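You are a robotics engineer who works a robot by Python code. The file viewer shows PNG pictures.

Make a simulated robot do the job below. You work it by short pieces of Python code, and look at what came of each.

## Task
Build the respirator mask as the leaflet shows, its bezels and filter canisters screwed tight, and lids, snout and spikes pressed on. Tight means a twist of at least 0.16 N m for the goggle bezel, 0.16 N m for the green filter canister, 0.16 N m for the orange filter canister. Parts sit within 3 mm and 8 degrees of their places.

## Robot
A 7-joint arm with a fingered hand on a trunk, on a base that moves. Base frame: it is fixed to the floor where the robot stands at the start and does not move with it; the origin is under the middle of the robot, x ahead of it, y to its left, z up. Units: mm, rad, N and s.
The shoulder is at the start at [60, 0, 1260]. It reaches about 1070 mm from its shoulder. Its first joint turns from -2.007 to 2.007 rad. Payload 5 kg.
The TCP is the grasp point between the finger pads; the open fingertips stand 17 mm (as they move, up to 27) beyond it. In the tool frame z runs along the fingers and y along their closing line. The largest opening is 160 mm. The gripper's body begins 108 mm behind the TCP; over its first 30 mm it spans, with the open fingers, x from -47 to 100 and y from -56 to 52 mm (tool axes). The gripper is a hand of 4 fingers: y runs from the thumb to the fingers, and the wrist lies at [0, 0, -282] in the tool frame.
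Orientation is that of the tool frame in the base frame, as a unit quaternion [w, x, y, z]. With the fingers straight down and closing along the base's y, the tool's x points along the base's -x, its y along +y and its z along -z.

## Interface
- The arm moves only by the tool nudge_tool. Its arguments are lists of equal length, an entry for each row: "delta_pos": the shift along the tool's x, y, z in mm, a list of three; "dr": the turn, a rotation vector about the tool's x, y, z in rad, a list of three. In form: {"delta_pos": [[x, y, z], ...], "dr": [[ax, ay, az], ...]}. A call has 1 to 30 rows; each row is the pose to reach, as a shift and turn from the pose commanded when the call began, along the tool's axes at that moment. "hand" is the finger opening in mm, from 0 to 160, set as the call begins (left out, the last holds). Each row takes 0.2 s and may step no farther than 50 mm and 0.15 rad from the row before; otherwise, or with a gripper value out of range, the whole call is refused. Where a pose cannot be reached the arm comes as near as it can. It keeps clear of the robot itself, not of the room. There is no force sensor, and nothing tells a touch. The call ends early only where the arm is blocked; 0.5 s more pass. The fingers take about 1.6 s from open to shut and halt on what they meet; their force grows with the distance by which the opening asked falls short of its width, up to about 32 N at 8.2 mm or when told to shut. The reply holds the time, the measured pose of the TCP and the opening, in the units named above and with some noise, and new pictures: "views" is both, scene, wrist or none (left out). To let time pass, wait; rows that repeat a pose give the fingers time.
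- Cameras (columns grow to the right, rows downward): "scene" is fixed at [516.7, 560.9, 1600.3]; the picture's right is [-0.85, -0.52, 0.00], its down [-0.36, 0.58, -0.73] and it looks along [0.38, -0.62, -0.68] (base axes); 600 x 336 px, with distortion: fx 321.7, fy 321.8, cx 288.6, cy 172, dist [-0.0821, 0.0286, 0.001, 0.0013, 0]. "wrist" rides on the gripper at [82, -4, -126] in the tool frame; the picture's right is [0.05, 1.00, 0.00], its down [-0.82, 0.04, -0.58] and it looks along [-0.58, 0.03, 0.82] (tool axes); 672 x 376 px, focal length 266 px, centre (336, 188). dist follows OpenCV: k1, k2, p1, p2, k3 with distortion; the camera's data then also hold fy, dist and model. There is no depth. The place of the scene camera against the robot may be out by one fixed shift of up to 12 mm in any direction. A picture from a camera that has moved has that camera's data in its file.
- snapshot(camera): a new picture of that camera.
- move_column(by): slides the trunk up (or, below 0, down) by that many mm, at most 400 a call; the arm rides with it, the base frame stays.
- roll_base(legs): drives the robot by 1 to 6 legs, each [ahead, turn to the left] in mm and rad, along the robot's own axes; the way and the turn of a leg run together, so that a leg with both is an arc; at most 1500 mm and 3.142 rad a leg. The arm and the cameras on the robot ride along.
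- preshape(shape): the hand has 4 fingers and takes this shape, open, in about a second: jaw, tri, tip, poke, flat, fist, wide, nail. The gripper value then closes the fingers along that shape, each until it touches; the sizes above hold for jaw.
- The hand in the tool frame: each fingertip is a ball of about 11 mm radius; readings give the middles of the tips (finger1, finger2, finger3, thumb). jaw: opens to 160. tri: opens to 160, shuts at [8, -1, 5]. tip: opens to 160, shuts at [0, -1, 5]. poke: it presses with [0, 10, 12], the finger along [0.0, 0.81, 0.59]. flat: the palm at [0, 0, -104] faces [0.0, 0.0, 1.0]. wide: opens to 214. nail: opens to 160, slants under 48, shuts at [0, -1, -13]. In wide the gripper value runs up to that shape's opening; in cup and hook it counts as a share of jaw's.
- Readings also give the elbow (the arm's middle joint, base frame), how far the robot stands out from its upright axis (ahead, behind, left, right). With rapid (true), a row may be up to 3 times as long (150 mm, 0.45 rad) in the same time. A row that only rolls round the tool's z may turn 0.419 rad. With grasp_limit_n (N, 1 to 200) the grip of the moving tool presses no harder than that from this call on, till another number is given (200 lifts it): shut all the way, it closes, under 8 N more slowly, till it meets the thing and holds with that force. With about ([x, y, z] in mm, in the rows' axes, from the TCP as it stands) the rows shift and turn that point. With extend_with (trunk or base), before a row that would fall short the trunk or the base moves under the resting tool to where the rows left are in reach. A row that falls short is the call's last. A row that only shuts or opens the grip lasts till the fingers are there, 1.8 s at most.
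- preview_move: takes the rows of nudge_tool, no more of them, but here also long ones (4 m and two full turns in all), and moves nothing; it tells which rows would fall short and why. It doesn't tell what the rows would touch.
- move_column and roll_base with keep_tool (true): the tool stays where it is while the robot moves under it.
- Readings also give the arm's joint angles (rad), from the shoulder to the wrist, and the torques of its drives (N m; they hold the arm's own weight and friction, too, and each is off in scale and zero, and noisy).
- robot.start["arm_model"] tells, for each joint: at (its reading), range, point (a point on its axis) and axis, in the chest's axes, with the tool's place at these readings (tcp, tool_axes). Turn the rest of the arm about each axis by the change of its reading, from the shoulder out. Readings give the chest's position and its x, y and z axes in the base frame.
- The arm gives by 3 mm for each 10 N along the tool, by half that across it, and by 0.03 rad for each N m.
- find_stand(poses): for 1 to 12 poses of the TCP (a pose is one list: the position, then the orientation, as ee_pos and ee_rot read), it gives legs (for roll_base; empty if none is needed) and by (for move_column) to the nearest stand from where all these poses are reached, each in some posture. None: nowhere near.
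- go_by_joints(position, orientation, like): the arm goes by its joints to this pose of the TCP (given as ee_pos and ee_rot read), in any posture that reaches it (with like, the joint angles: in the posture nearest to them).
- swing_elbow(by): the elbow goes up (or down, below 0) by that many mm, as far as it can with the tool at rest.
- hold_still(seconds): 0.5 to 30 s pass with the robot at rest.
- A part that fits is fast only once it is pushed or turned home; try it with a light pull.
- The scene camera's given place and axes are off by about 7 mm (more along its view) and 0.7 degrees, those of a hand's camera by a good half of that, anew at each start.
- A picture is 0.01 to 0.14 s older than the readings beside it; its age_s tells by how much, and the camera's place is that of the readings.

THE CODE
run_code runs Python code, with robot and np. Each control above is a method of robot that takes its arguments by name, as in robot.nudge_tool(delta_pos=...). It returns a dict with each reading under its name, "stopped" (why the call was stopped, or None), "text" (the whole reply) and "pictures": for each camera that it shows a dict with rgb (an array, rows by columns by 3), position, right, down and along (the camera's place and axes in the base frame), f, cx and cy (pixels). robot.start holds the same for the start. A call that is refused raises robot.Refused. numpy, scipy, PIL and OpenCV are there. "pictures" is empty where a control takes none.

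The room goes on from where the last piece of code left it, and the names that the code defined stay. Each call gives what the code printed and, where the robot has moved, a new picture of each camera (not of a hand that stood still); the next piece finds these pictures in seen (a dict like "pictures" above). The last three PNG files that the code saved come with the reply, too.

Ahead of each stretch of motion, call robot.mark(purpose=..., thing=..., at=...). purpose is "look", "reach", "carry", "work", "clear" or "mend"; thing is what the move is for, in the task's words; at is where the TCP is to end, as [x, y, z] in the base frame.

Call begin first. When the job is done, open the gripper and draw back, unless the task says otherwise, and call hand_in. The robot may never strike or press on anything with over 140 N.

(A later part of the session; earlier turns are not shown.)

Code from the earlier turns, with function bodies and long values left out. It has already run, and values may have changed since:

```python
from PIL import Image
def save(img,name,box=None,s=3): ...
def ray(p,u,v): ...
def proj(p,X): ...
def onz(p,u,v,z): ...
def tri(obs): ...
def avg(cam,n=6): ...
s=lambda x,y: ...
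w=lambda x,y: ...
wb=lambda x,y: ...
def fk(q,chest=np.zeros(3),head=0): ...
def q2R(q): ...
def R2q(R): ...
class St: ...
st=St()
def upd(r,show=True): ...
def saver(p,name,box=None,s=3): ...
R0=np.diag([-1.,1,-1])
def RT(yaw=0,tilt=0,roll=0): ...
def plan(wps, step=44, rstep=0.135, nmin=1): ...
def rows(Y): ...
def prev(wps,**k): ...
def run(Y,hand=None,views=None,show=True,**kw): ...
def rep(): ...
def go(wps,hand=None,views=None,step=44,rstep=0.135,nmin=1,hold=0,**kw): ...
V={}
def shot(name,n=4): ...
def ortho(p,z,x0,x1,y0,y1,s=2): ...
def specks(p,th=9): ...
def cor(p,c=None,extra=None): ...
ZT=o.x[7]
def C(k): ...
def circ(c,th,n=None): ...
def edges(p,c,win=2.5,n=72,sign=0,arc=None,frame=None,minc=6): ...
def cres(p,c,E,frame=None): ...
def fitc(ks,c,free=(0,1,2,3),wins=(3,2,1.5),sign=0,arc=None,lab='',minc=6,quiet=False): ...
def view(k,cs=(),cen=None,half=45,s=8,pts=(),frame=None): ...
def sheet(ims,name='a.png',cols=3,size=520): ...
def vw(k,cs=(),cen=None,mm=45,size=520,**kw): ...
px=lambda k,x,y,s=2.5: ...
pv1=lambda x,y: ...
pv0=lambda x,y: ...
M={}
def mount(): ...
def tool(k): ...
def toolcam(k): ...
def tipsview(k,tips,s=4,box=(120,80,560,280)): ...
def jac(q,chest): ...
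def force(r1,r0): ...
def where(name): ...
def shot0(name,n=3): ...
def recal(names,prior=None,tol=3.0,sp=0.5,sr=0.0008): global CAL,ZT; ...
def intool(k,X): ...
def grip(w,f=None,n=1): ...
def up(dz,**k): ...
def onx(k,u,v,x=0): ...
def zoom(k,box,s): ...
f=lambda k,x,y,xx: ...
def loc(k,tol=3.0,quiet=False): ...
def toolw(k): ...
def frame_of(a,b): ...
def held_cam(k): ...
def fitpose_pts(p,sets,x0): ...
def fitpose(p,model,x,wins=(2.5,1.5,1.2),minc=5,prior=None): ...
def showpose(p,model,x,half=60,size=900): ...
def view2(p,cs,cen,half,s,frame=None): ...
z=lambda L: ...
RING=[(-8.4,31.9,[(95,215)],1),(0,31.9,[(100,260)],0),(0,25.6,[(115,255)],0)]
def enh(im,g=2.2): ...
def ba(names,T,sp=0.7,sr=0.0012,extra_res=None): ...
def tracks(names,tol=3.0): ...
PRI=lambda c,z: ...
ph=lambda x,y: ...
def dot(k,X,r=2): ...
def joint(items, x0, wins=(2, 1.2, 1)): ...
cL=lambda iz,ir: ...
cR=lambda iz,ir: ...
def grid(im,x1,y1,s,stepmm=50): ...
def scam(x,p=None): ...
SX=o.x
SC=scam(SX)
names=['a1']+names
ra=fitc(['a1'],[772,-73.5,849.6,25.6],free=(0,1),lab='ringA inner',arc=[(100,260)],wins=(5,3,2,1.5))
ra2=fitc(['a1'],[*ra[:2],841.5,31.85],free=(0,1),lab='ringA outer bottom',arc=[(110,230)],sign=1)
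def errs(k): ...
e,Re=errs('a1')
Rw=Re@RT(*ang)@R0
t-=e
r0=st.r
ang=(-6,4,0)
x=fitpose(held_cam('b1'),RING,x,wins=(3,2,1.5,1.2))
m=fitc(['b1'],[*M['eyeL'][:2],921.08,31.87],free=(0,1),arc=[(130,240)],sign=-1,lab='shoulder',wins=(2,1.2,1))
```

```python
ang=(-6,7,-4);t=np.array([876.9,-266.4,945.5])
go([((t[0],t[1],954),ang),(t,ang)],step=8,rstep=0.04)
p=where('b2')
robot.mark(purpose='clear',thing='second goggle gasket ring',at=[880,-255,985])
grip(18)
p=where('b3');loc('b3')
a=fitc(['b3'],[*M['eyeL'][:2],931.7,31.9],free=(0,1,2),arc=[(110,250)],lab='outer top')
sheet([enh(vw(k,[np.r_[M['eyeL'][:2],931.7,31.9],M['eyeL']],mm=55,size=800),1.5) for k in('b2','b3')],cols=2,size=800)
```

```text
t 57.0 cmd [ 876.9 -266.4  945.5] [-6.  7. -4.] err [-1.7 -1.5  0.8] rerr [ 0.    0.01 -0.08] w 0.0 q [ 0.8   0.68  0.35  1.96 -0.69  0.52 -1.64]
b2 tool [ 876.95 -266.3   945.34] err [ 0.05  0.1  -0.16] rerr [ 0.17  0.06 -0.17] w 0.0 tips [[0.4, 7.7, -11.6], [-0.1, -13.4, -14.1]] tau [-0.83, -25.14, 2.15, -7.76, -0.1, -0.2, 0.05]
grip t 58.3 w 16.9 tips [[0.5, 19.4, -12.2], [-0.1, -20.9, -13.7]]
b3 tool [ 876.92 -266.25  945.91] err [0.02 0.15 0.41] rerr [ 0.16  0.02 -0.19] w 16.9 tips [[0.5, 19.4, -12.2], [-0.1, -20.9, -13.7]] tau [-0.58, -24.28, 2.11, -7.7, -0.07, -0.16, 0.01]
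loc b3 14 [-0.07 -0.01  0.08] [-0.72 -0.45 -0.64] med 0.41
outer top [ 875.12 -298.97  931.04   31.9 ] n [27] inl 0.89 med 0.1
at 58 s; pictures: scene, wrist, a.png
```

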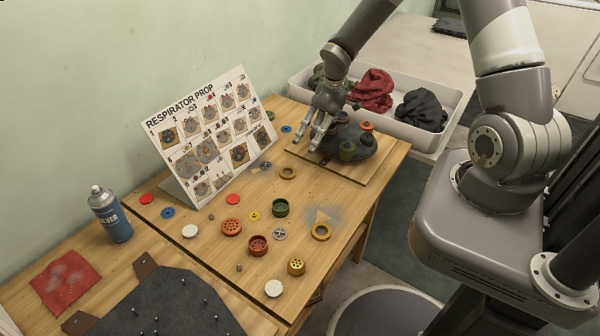

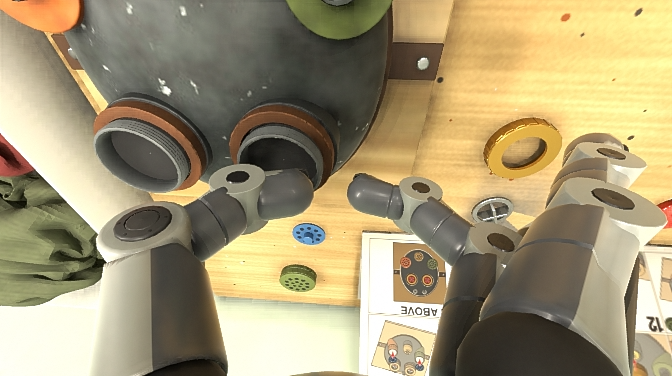

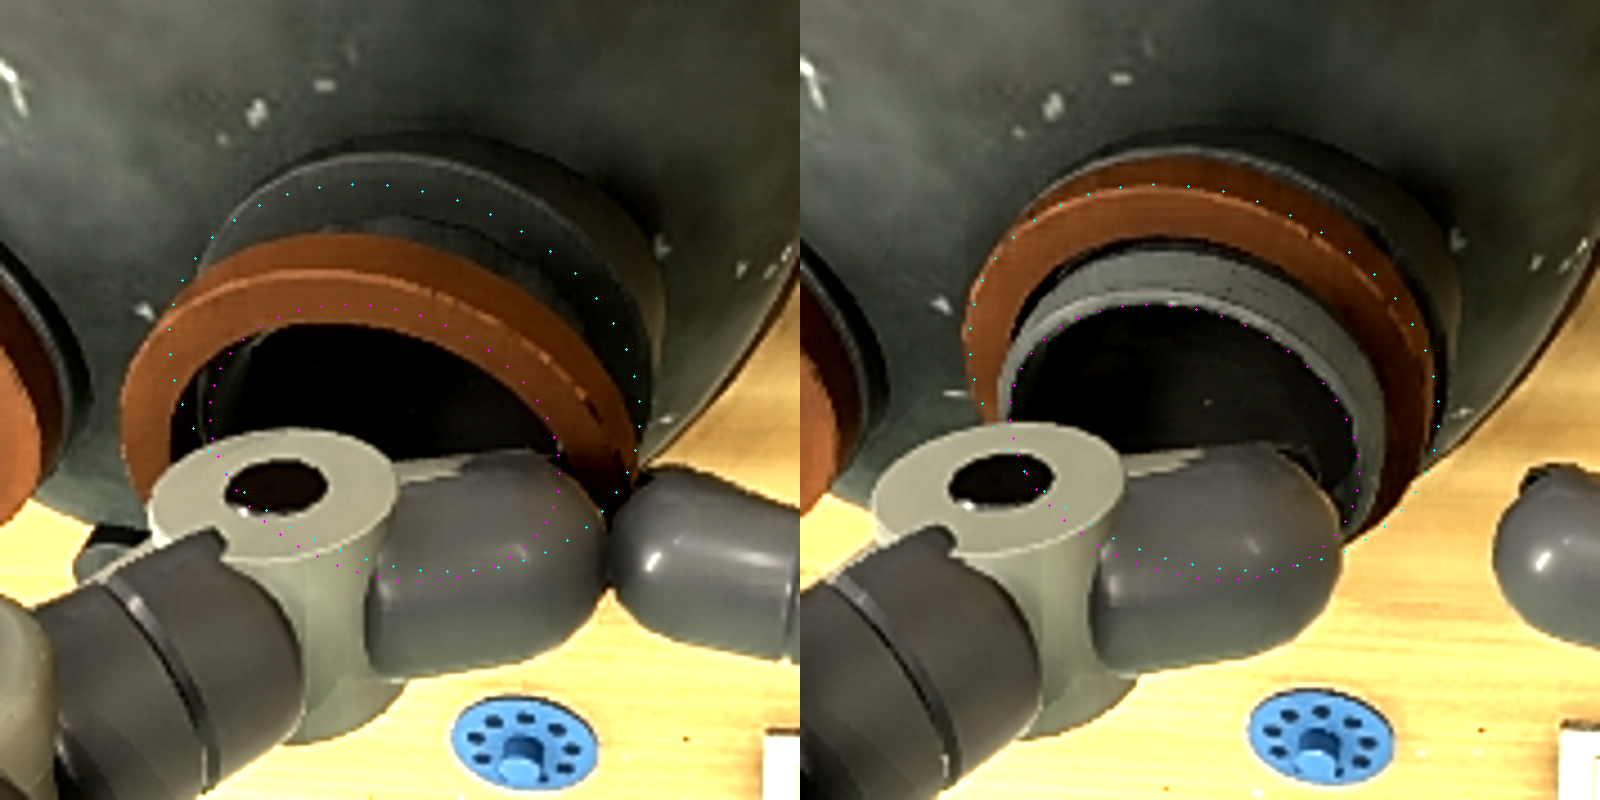

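```python
ks=['g2','g4','g7','n64','v3','n18']
ln=fitc(['g4','g7','n64','v3'],[1008,77,847,21],arc=[(-70,100)],lab='lens top far',sign=(0,1,0),wins=(4,2,1.5))
lb=fitc(['g4','g7','n64','v3'],[*ln[:2],841,ln[3]],free=(2,),arc=[(150,250)],lab='lens bottom near',sign=(0,1,0),wins=(3,2,1.5))
print(dot)
gr=fitc(['v3','n64','g4','b3','a1'],[1006,-98,843,21],arc=[(130,230)],lab='grille',wins=(3,2,1.5),free=(0,1,3))
sheet([vw(k,[ln,lb],mm=30) for k in('g4','n18','v3')]+[vw(k,[gr],mm=30) for k in('v3','n3','a1')])
```

```text
lens top far [1008.49   75.68  852.31   20.22] n [28, 32, 34, 34] inl 0.88 med 0.18
lens bottom near [1008.49   75.68  845.43   20.22] n [19, 20, 20, 20] inl 0.84 med 0.18
<function dot at 0x7efd602bfd80>
grille [1018.51  -98.96  843.     30.21] n [15, 13, 15, 12, 8] inl 0.44 med 0.78
at 58 s; pictures: a.png
```

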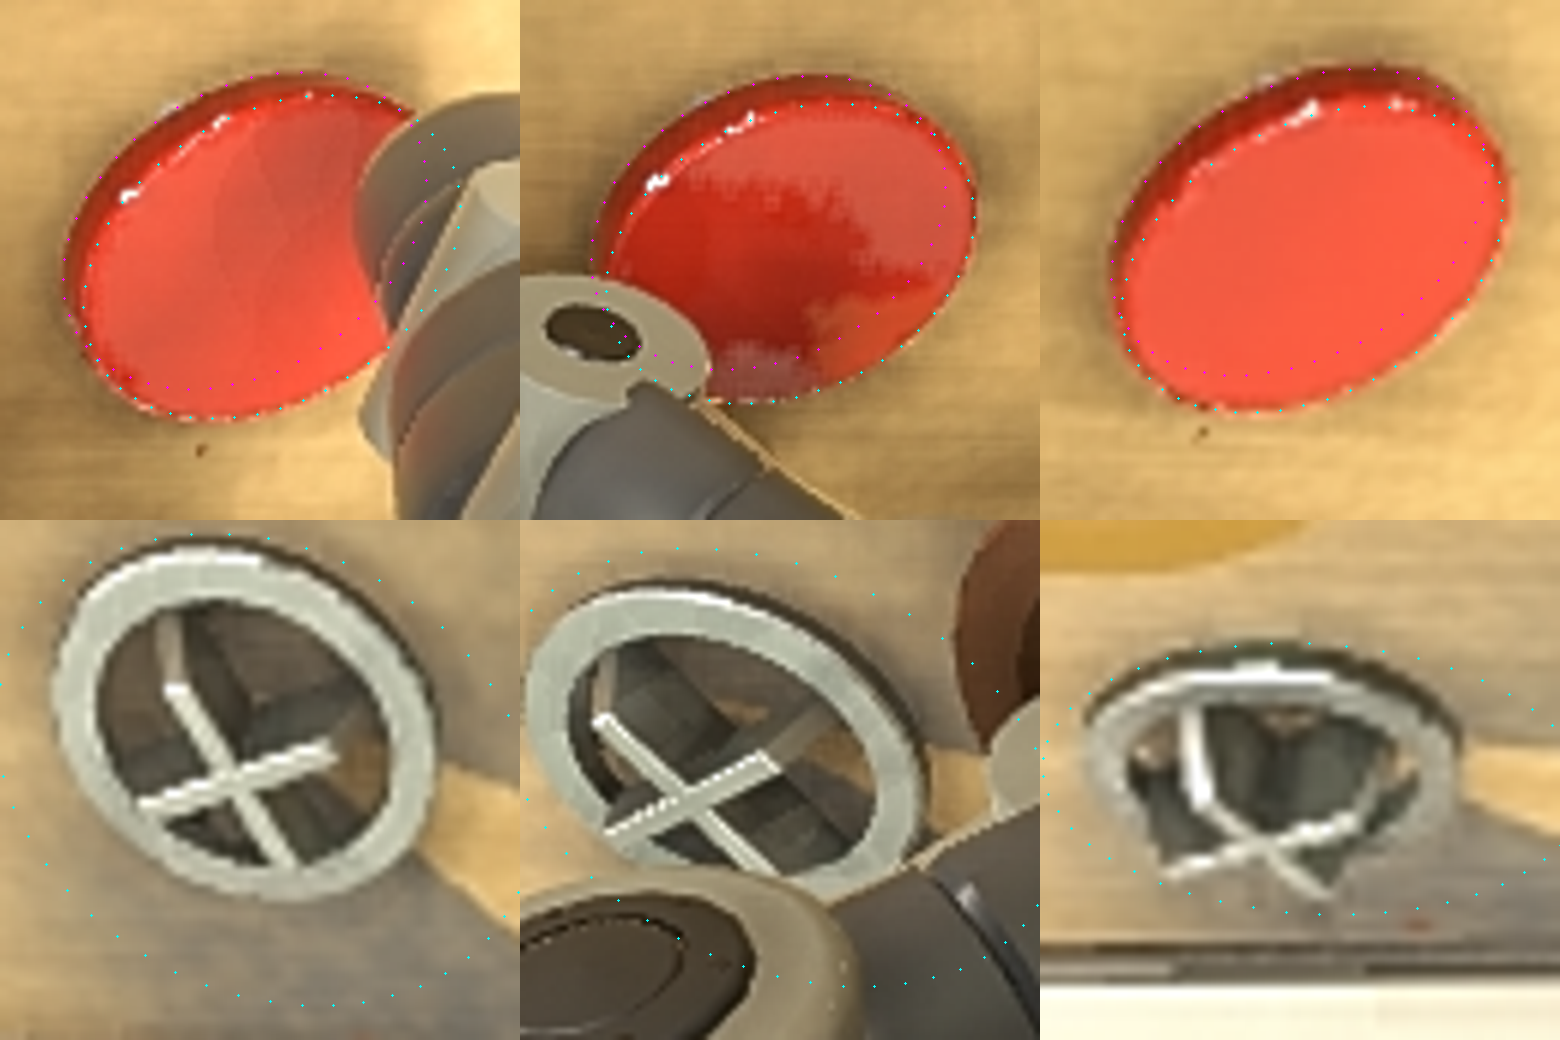

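```python
def cyl(ks,x0,sign_far,sign_near,z0=None,wins=(3,2,1.2),half=75,skip=()):
    # x,y,height,radius of a short cylinder standing on z0
    z0=ZT if z0 is None else z0;it=[]
    for k in ks:
        d=np.array(x0[:2])-C(k)['position'][:2];a=np.degrees(np.arctan2(d[1],d[0]))
        it.append((k,lambda x:np.array([x[0],x[1],z0+x[2],x[3]]),[(a-half,a+half)],sign_far))
        it.append((k,lambda x:np.array([x[0],x[1],z0+0.3,x[3]]),[(a+180-half,a+180+half)],sign_near))
    return joint(it,x0,wins)
ln=cyl(['g7','n64','v3','g2','v2'],[1006,74.5,7,21],(0,1,0),(0,1,0))
lnc=[np.array([ln[0],ln[1],ZT+ln[2],ln[3]]),np.array([ln[0],ln[1],ZT,ln[3]])]
sheet([vw(k,lnc,mm=30) for k in('g2','v3','v2')])
_=prev([((1007,75,900),(0,0)),((1007,75,843),(0,0))])
for tl in (0,15,25,35): print(tl);_=prev([((1243,223,900),(15,tl)),((1243,223,843),(15,tl))])
```

```text
[1008.27   75.49   10.97   20.8 ] inl 0.54 [30, 18, 30, 16, 30, 14, 27, 23, 30, 3]
every row is in reach
fingertips at the last pose, as now bent (base frame): [[977.0, 197.0, 857.0], [1006.0, 92.0, 855.0], [1037.0, 197.0, 856.0], [1006.0, 52.0, 857.0]]
0
would fall short: row 13, 14, 15, 16, 17 (row 13: the arm is stretched; short by 18.0 mm and 0.017 rad; no clear posture reaches the last pose from here; it does with the base 200.0 mm ahead and 0.0 to the left; with extend_with the robot looks for a place from which the rows are in reach)
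fingertips at the last pose, as now bent (base frame): [[1182.0, 333.0, 856.0], [1238.0, 239.0, 854.0], [1240.0, 348.0, 856.0], [1248.0, 200.0, 856.0]]
15
would fall short: row 15, 16, 17 (row 15: the arm is stretched; short by 12.0 mm and 0.0 rad; no clear posture reaches the last pose from here; it does with the base 100.0 mm ahead and 0.0 to the left; it does with the tool turned by [0.14, -0.506, 0.0] rad about the base axes; with extend_with the robot looks for a place from which the rows are in reach)
fingertips at the last pose, as now bent (base frame): [[1180.0, 332.0, 848.0], [1235.0, 238.0, 854.0], [1236.0, 347.0, 863.0], [1245.0, 199.0, 856.0]]
25
every row is in reach
fingertips at the last pose, as now bent (base frame): [[1179.0, 332.0, 842.0], [1233.0, 238.0, 853.0], [1232.0, 346.0, 867.0], [1242.0, 199.0, 855.0]]
35
every row is in reach
fingertips at the last pose, as now bent (base frame): [[1180.0, 332.0, 836.0], [1231.0, 237.0, 852.0], [1227.0, 345.0, 871.0], [1240.0, 198.0, 854.0]]
at 58 s; pictures: scene, wrist, a.png
```

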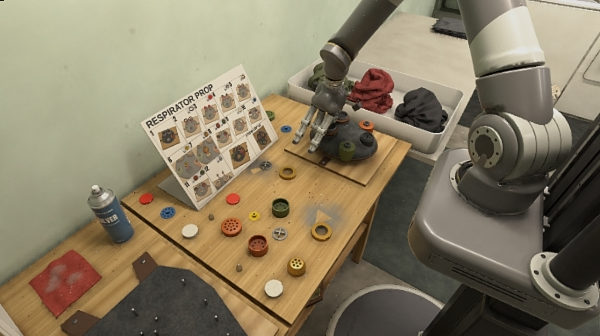

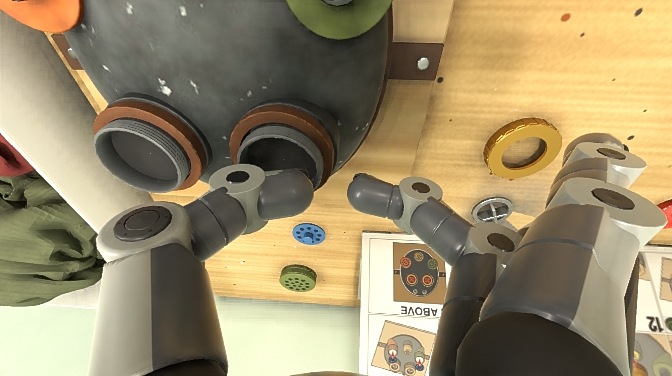

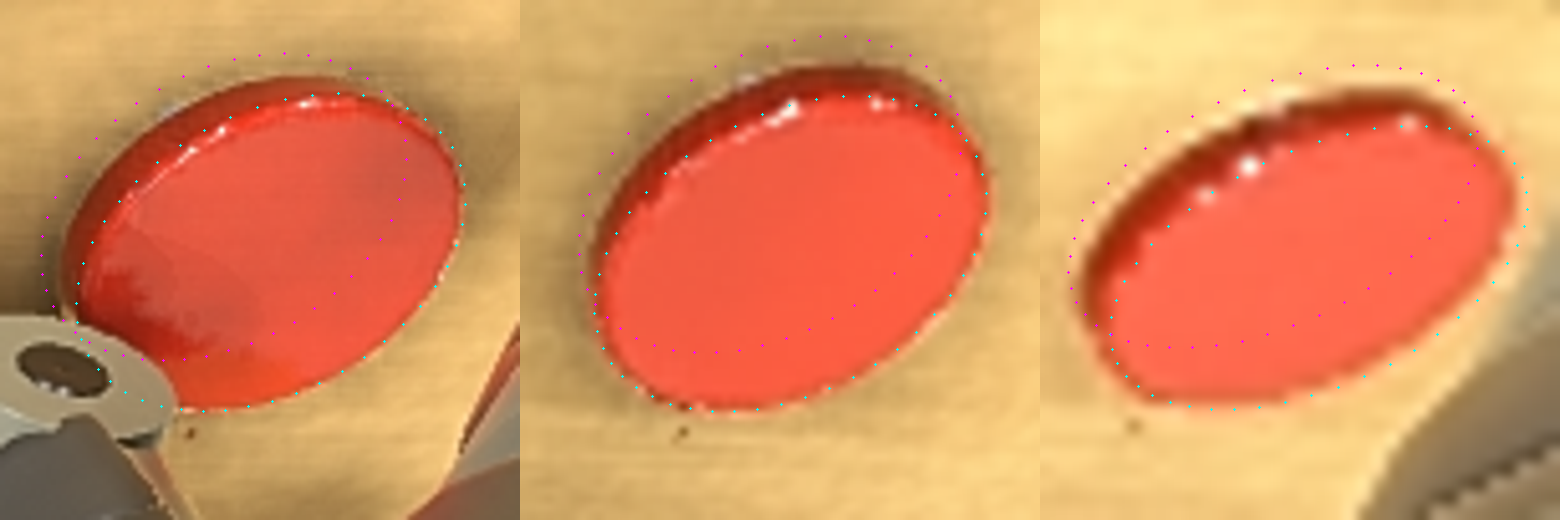

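```python
ln=cyl(['g7','n64','v3','g2','v2'],[1011,77.3,6.5,20.8],(0,1,0),(0,1,0),wins=(2.5,1.5,1.2))
robot.mark(purpose='reach',thing='first red lens',at=[1011,79,842])
go([((882,-255,985),(-6,5,-2)),((975,-20,945),(-3,1,0)),((ln[0]+0.5,ln[1]+3,878),(-2,0,0))],hand=48,grasp_limit_n=200)
p=where('c1');names=['c1','b1']+names;recal(names,PRI);print(errs('c1')[0],st.r['fingertips'])
ln=cyl(['c1','g7','n64','v3','g2','v2'],ln,(0,1,0),(0,1,0),wins=(2.5,1.5,1.2))
lnc=[np.array([ln[0],ln[1],ZT+ln[2],ln[3]]),np.array([ln[0],ln[1],ZT,ln[3]])]
sheet([vw(k,lnc,mm=30) for k in('c1','v3','v2')])
```

```text
[1011.01   77.99    7.37   20.75] inl 0.88 [30, 30, 30, 30, 30, 30, 27, 29, 30, 30]
t 60.9 cmd [1011.51   80.99  878.  ] [-2. -0.  0.] err [-1.41 -1.89 -0.1 ] rerr [-0.34  0.24 -0.29] w 49.0 q [ 0.14  1.01  0.39  1.53 -0.74  0.83 -1.26]
c1 tool [1011.     80.87  877.55] err [-0.51 -0.12 -0.45] rerr [-0.22  0.18 -0.34] w 49.0 tips [[0.9, 33.9, -11.3], [-0.3, -36.8, -13.8]] tau [-0.01, -30.29, 3.89, -7.84, 0.09, -0.02, 0.0]
rot deg [-0.44 -0.03 -0.17] shift [ 2.2   0.44 -1.45] f 0.0012 z 840.62 sd [0.05 0.04 0.04 0.67 0.99 0.92 0.13 0.63] med res 0.25 tracks 75
{'c1': 16, 'b1': 23, 'a1': 25, 'h4': 20, 'h2': 10, 'h1': 20, 'n64': 18, 'n18': 10, 'g7': 16, 'g5': 11, 'g4': 18, 'g2': 10, 'g1': 11, 'v4': 20, 'v3': 25, 'v2': 40, 'v1': 33, 'v0': 8}
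[-0.61 -0.55 -0.69] [[30.2, 125.0, -15.1], [0.9, 33.9, -11.3], [-29.9, 122.0, -12.2], [-0.3, -36.8, -13.8]]
[1011.06   78.2     7.42   20.78] inl 0.86 [26, 28, 30, 30, 30, 31, 30, 30, 27, 30, 30, 30]
at 61 s; pictures: scene, wrist, a.png
```

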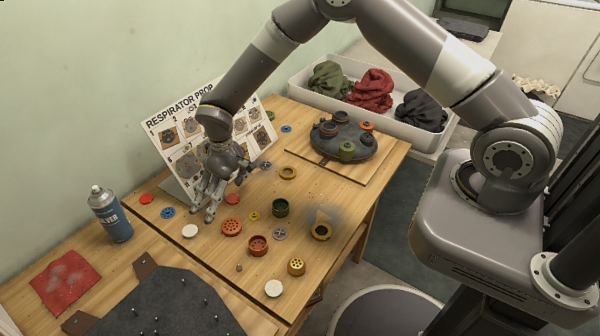

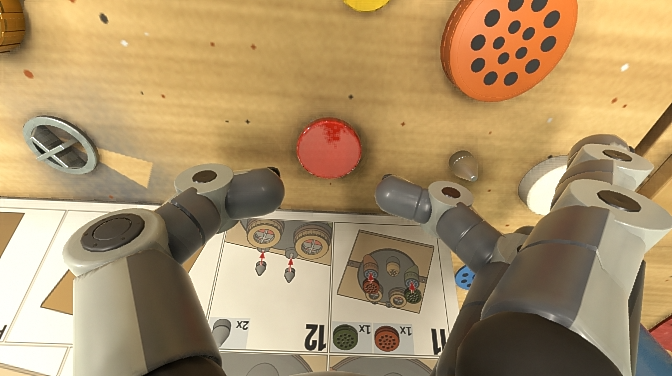

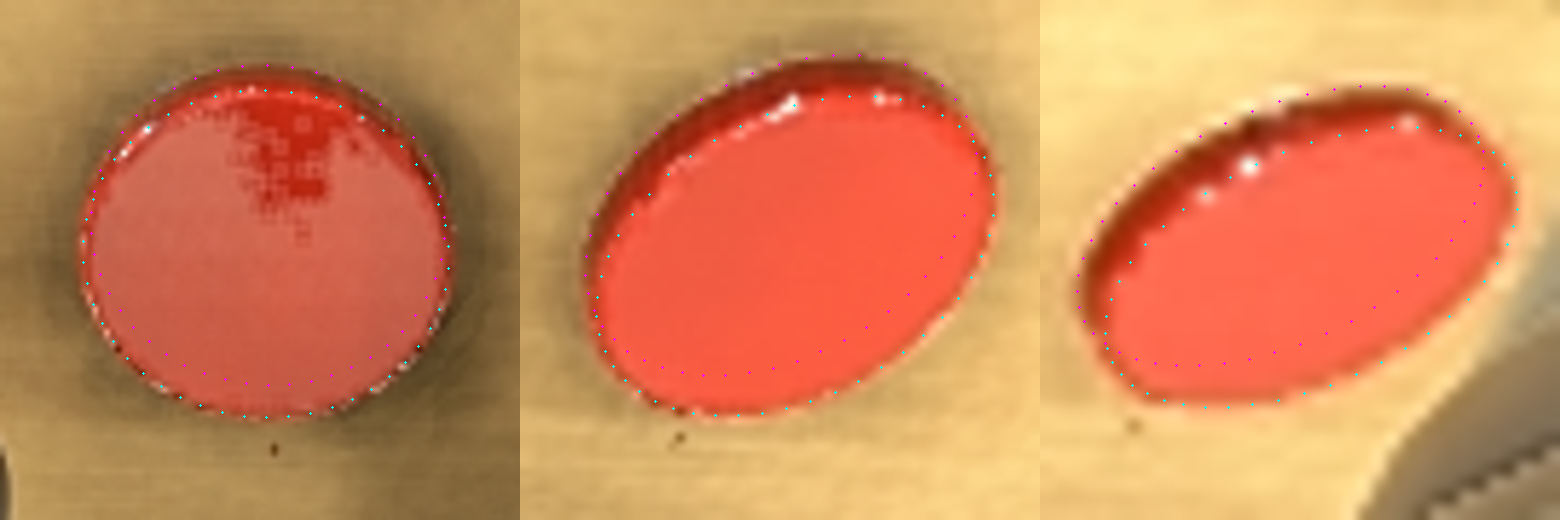

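```python
def aim(k,X,off,ang):
    e,Re=errs(k);Rw=Re@RT(*ang)@R0
    return np.array(X,float)-Rw@np.array(off,float)-e
ang=(-2,0,0);t=aim('c1',[ln[0],ln[1],841.8],[0.3,-1.2,0],ang);print(t)
r0=st.r
go([((t[0],t[1],856),ang),(t,ang)],step=12)
p=where('c2');print(force(st.r,r0))
LENS=[(-7,20.8,[(115,245)],(0,1,0)),(0,20.8,[(-25,25)],(0,1,0))]
flat=lambda y:y[3:]/0.001
x=fitpose(held_cam('c2'),LENS,[0.3,-1.2,6.2,0,0],prior=flat)
if np.hypot(x[0]-0.3,x[1]+1.2)<2.5:
    grip(0,5,n=3)
    p=where('c3')
    robot.mark(purpose='carry',thing='first red lens',at=[869,-382,945])
    up(28,step=8)
    p=where('c4')
    Image.fromarray(np.vstack([zoom(k,(220,120,440,240),6) for k in('c3','c4')])).save('a.png')
```

```text
[1011.42   79.96  842.48]
t 62.0 cmd [1011.42   79.96  842.48] [-2.  0.  0.] err [-1.12 -3.06 -1.28] rerr [-0.11  0.23 -0.29] w 49.0 q [ 0.13  1.08  0.37  1.5  -0.75  0.78 -1.24]
c2 tool [1012.04   77.99  842.24] err [ 0.62 -1.97 -0.24] rerr [-0.04  0.11 -0.32] w 49.0 tips [[0.9, 33.9, -11.3], [-0.3, -36.8, -13.8]] tau [-0.06, -31.06, 3.54, -7.49, 0.02, -0.06, 0.02]
(array([ 0.06, -0.33,  0.54]), array([-0.05, -0.77, -0.35,  0.35, -0.07, -0.04,  0.02]))
pose [-0.35 -0.44  5.75] [ 0. -0.] n [29, 9] inl 0.85 sd [0.16 0.09 0.29 0.02 0.02]
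grip t 63.9 w 32.9 tips [[-0.5, 27.4, -10.8], [0.1, -30.2, -14.0]]
c3 tool [1011.85   79.9   843.42] err [ 0.43 -0.07  0.94] rerr [ 0.71  0.06 -0.47] w 32.9 tips [[-0.5, 27.4, -10.8], [0.1, -30.2, -14.0]] tau [0.63, -28.12, 2.05, -6.29, -0.47, 0.26, -0.11]
t 65.4 cmd [1011.42   79.96  870.48] [-2.  0.  0.] err [-0.22 -1.96 -0.58] rerr [-0.11  0.   -0.29] w 32.7 q [ 0.14  1.02  0.39  1.52 -0.74  0.81 -1.26]
c4 tool [1011.93   78.85  869.  ] err [ 0.51 -1.11 -1.48] rerr [-0.09  0.07 -0.41] w 32.7 tips [[-0.5, 27.4, -10.8], [0.1, -30.2, -14.0]] tau [-0.74, -29.85, 3.87, -8.38, 0.0, 0.09, -0.05]
at 65 s; pictures: scene, wrist, a.png
```

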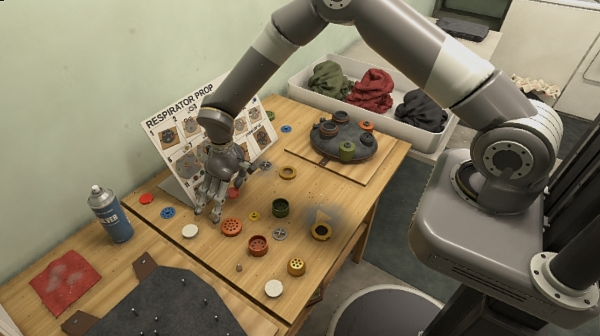

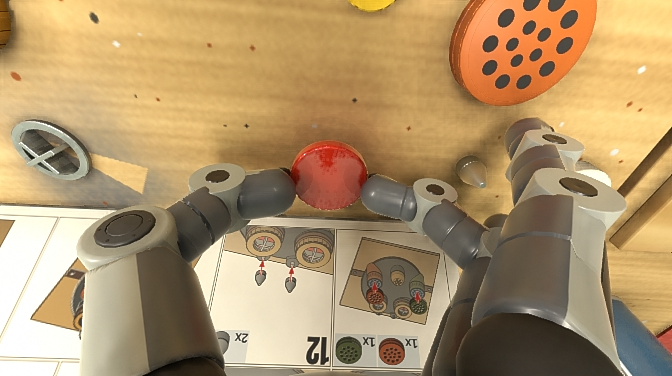

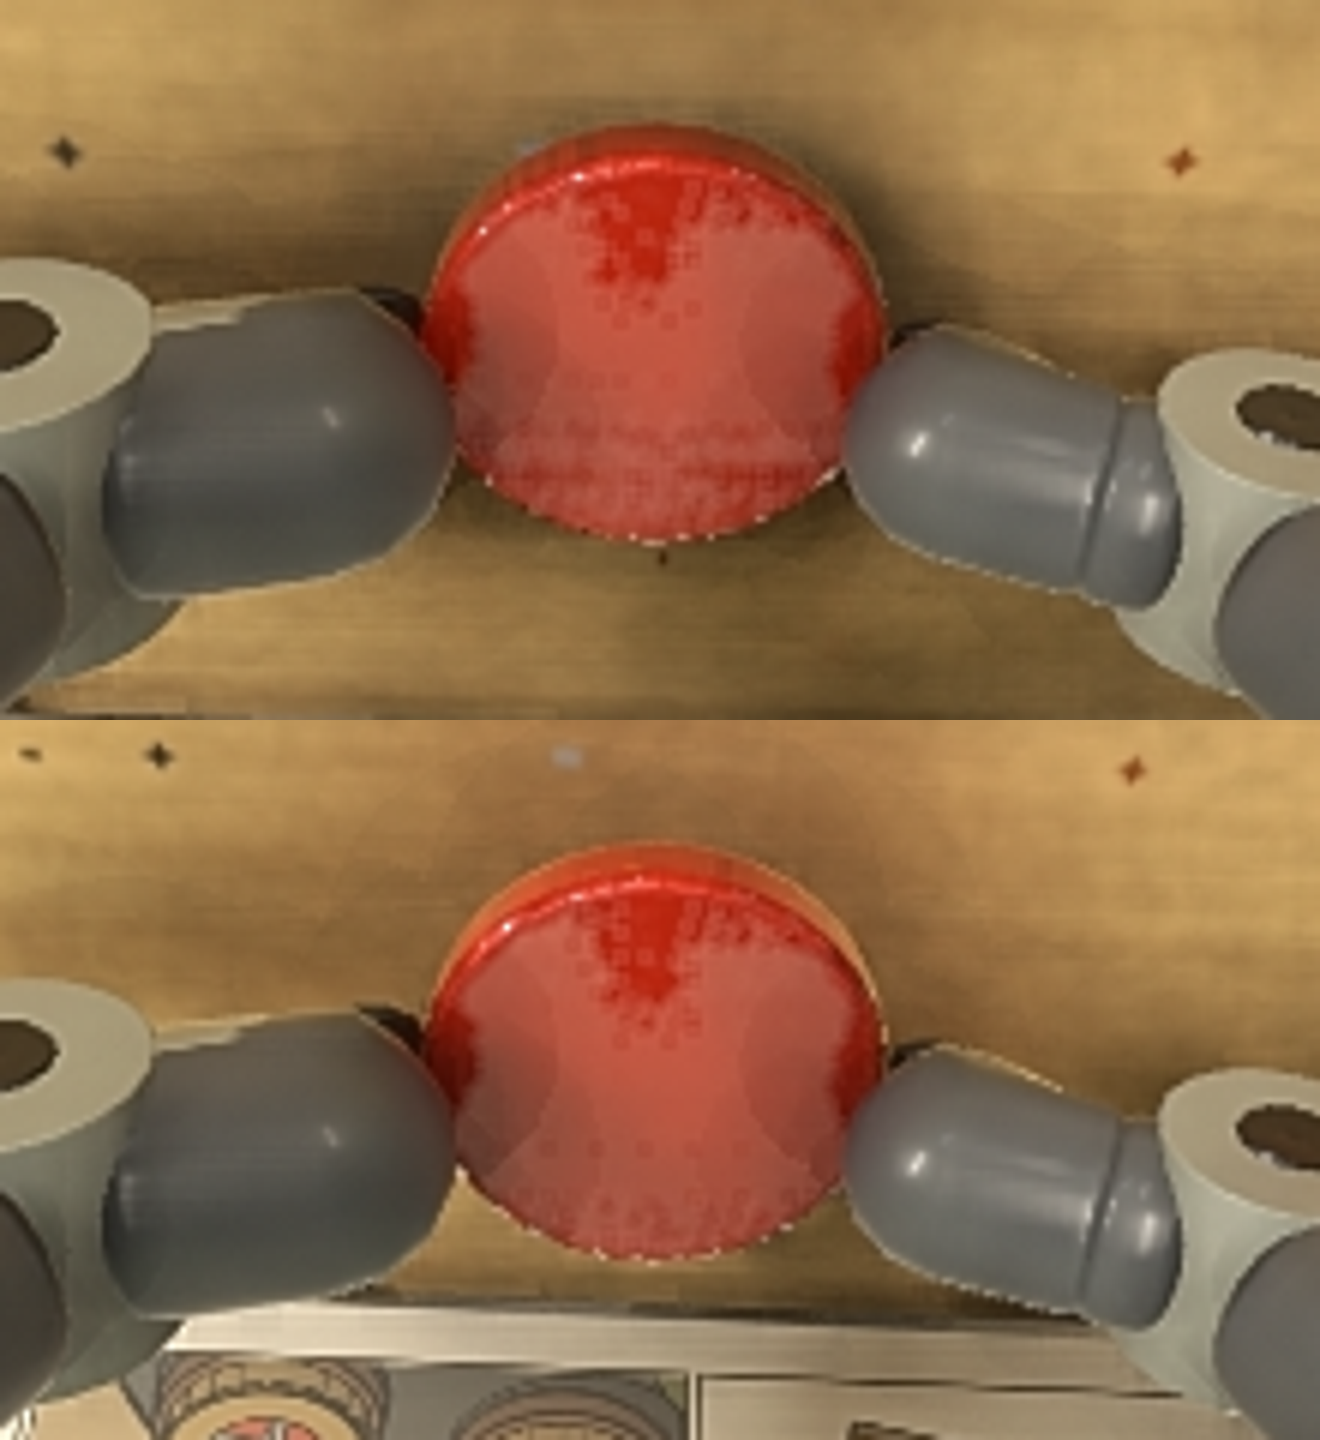

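```python
x=fitpose(held_cam('c4'),LENS,[0.3,-1,6,0,0],prior=lambda y:y[3:]/0.03)
ang=(-3.5,0,0)
go([((990,20,935),(-2,0,0)),((905,-270,982),(-3,0,0)),((870,-381.5,966),ang)],step=40)
p=where('c5');loc('c5');print(errs('c5')[0])
x=fitpose(held_cam('c5'),LENS,x,prior=lambda y:y[3:]/0.03)
print(tri([dot(k,[*M['eyeL'][:2],931]) for k in('c5','h4','h2','h1','v2','v1')]))
sheet([showpose(held_cam('c5'),LENS,x,55,800),enh(vw('c5',[M['eyeR'],M['eyeL']],cen=(M['eyeR'][:3]+M['eyeL'][:3])/2,mm=80,size=800),1.5)],cols=2,size=800)
```

```text
pose [ 2.23 -1.22  0.92] [-0.15 -5.04] n [30, 13] inl 0.73 sd [0.41 0.1  0.86 0.54 1.23]
t 68.7 cmd [ 870.  -381.5  966. ] [-3.5  0.   0. ] err [-2.9 -1.3 -0.8] rerr [-0.34  0.01 -0.05] w 32.7 q [ 0.99  0.82  0.42  1.61 -0.69  0.93 -2.14]
c5 tool [ 868.24 -382.36  966.82] err [-1.76 -0.86  0.82] rerr [-0.19 -0.08 -0.09] w 32.7 tips [[-0.5, 27.4, -10.8], [0.1, -30.2, -14.0]] tau [-0.72, -27.48, 3.1, -9.35, -0.11, 0.01, 0.01]
loc c5 19 [-0.01 -0.01  0.06] [ 0.11  0.75 -0.47] med 0.4
[-1.63 -0.05  0.36]
pose [-0.05 -1.13  6.45] [0.06 2.55] n [31, 13] inl 0.85 sd [0.42 0.08 0.8  0.47 0.85]
(array([ 875.03, -297.89,  930.91]), [0.1, 0.1, 0.2, 0.3, 0.2, 0.5])
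at 69 s; pictures: scene, wrist, a.png
```

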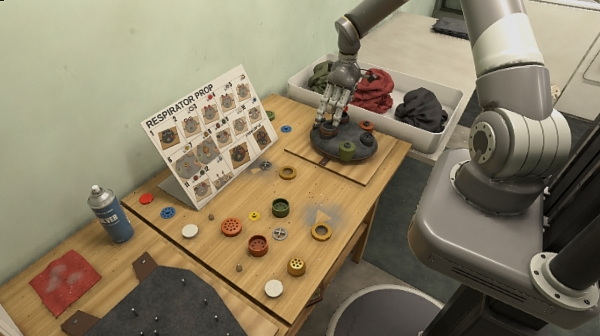

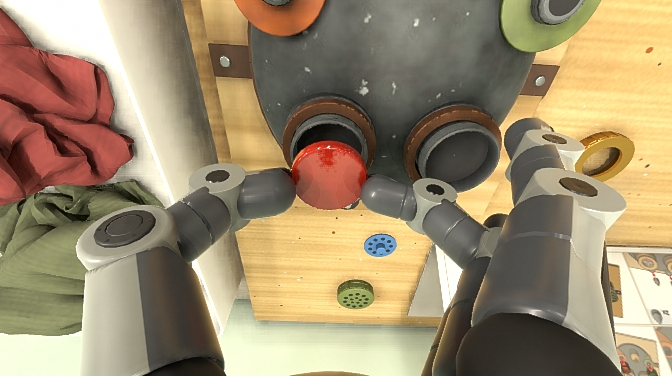

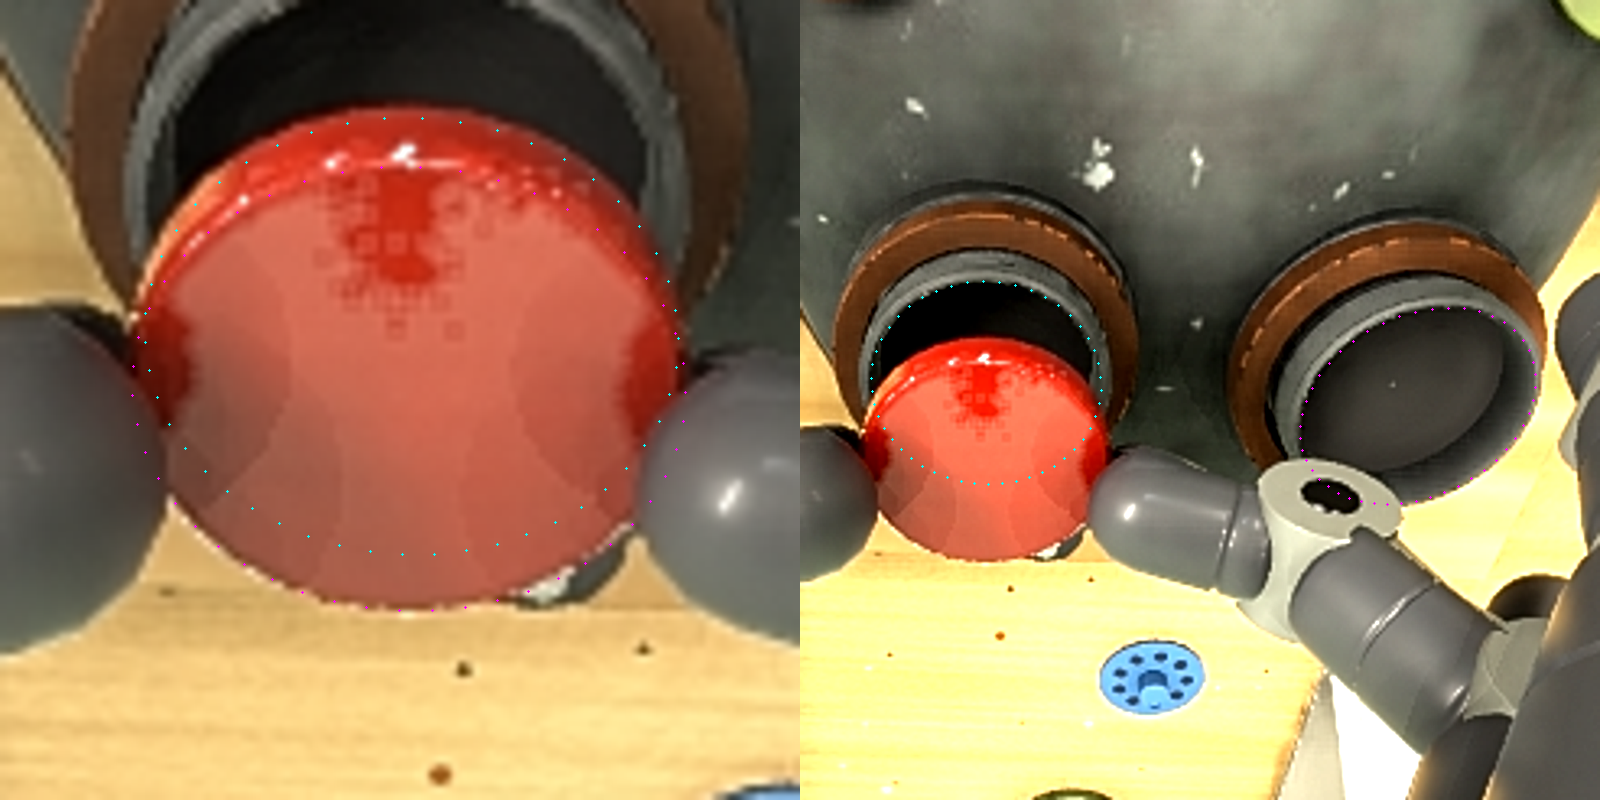

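```python
M['eyeL'][:2]=[874.85,-297.8];M['eyeR'][:2]=[869.1,-383.4]
t=aim('c5',[*M['eyeR'][:2],944.5],[0.0,-1.15,0],ang);print(t)
r0=st.r
go([(t,ang)],step=8)
p=where('c6');loc('c6');print(errs('c6')[0],force(st.r,r0))
robot.mark(purpose='clear',thing='first red lens',at=[870,-380,985])
grip(48)
p=where('c7');loc('c7')
sheet([enh(vw(k,[M['eyeR'],np.r_[M['eyeR'][:2],938,20.8]],mm=45,size=800),1.3) for k in('c6','c7')],cols=2,size=800)
```

```text
[ 870.8  -382.2   944.14]
t 69.8 cmd [ 870.8  -382.2   944.14] [-3.5  0.   0. ] err [-3.2  -1.4   0.46] rerr [-0.11  0.12  0.06] w 32.7 q [ 0.98  0.86  0.41  1.6  -0.69  0.9  -2.12]
c6 tool [ 869.5  -383.82  945.35] err [-1.31 -1.61  1.21] rerr [-0.05  0.04  0.09] w 32.7 tips [[-0.5, 27.4, -10.8], [0.1, -30.2, -14.0]] tau [-0.27, -28.21, 3.81, -9.39, 0.06, -0.4, 0.09]
loc c6 15 [-0.09 -0.    0.07] [-0.46  0.5  -0.52] med 0.29
[-1.76 -1.2   0.7 ] (array([ 1.54, -0.16,  0.03]), array([ 0.45, -0.73,  0.71, -0.04,  0.17, -0.41,  0.08]))
grip t 71.1 w 49.1 tips [[-0.4, 35.3, -11.0], [-0.5, -36.4, -13.2]]
c7 tool [ 869.58 -382.46  943.91] err [-1.23 -0.26 -0.23] rerr [-0.29 -0.14 -0.07] w 49.1 tips [[-0.4, 35.3, -11.0], [-0.5, -36.4, -13.2]] tau [-0.71, -29.0, 3.27, -8.62, 0.01, -0.01, 0.04]
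loc c7 15 [-0.02  0.02 -0.  ] [-0.33 -0.62  0.15] med 0.36
at 71 s; pictures: scene, wrist, a.png
```

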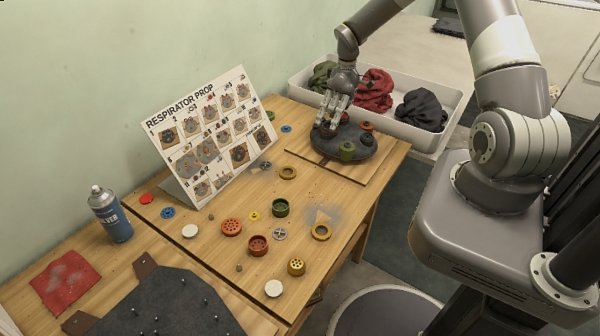

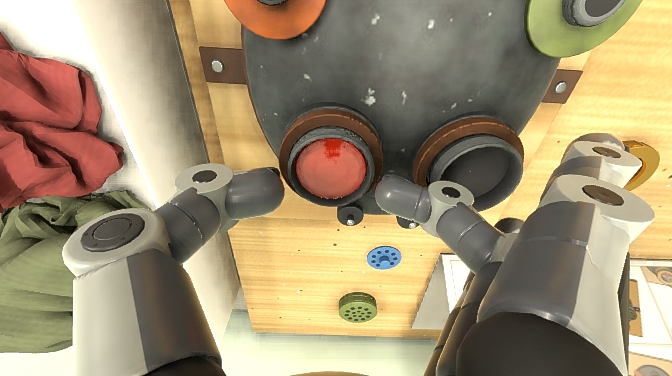

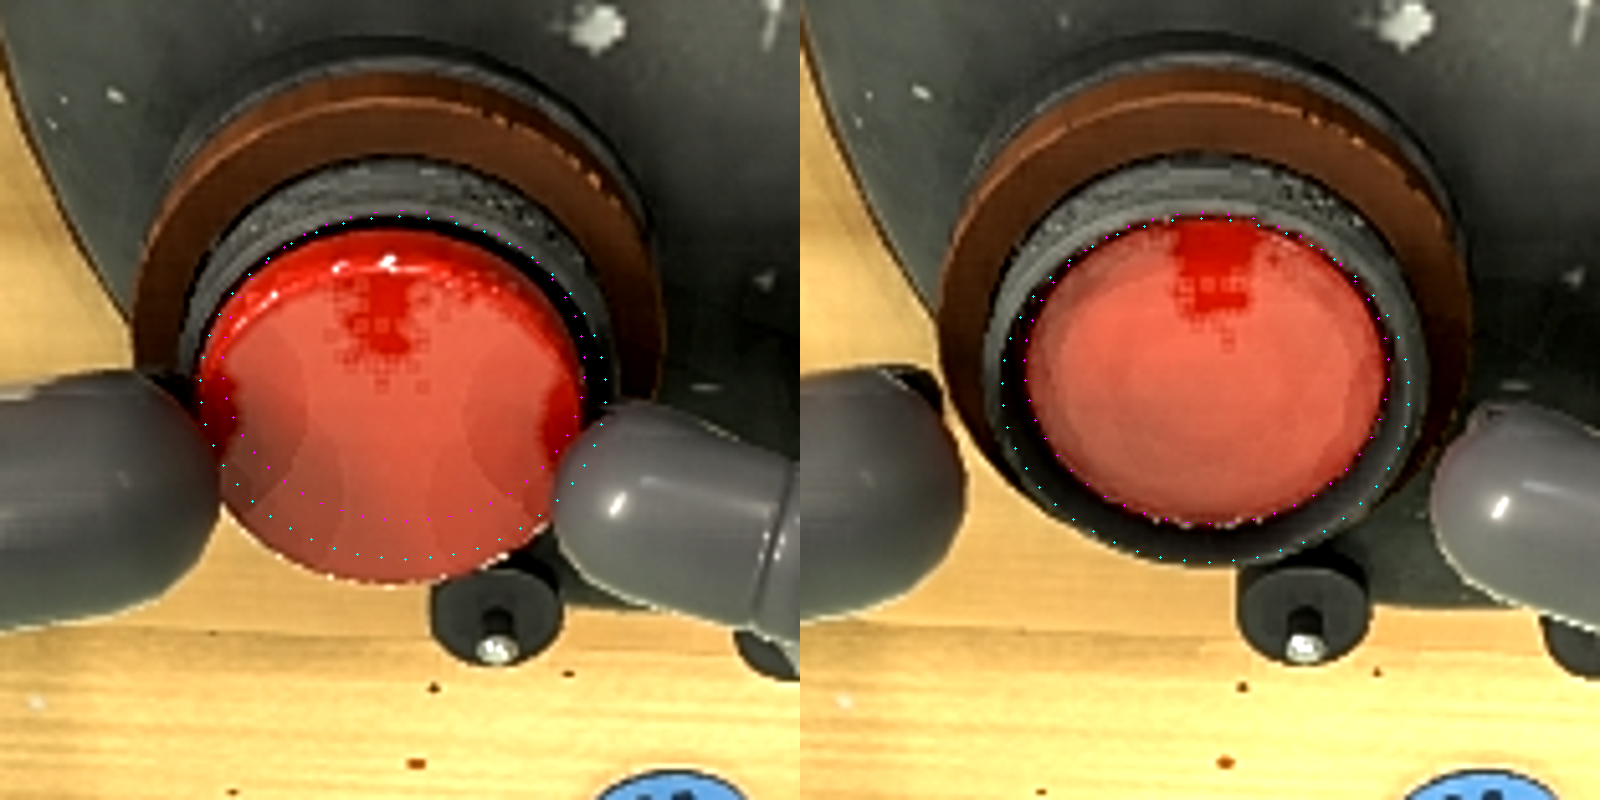

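```python
ss=lambda x,y:(SC,120+(x+.5)/4.5-.5,50+(y+.5)/4.5-.5)
s3=lambda x,y:(SC,(x+.5)/3-.5,(y+.5)/3-.5)
TR=tri([ss(546,64),px('v2',800,877),(C('v1'),485-832/7,365-88/7)]);print('leaflet top right',TR)
BR=np.array([1055.7,-252.2,841]);BL=np.array([1073,173.4,841]);TL=TR[0]+BL-BR
print('TL',TL,proj(SC,TL),ss(92,330)[1:],onz(*ss(92,330),TL[2]))
print('can top',tri([s3(288,566),px('v2',1675,790),(C('v3'),641,325)]))
print('shield tip',tri([ss(912,1117),(C('v0'),*wb(632,615)[1:])]))
S3=avg('scene',8);S3c=scam(SX,S3)
saver(S3,'a.png',(60,150,210,260),10)
Image.fromarray(np.hstack([zoom('v2',(560,180,672,376),5),zoom('v3',(560,180,672,376),5),zoom('v1',(560,180,672,376),5)])).save('b.png')
saver(S3,'c.png',(270,150,480,336),7)
```

```text
leaflet top right (array([1201.4 , -253.63, 1106.24]), [0.2, 0.3, 0.1])
TL [1218.7   171.97 1106.24] [[137.72 124.08]] (140.05555555555554, 122.94444444444444) [1217.41  165.21 1106.24]
can top (array([1199.1 ,  349.67, 1034.12]), [3.3, 4.0, 0.9])
shield tip (array([701.74,   1.44, 369.35]), [4.4, 4.4])
at 71 s; pictures: a.png, b.png, c.png
```

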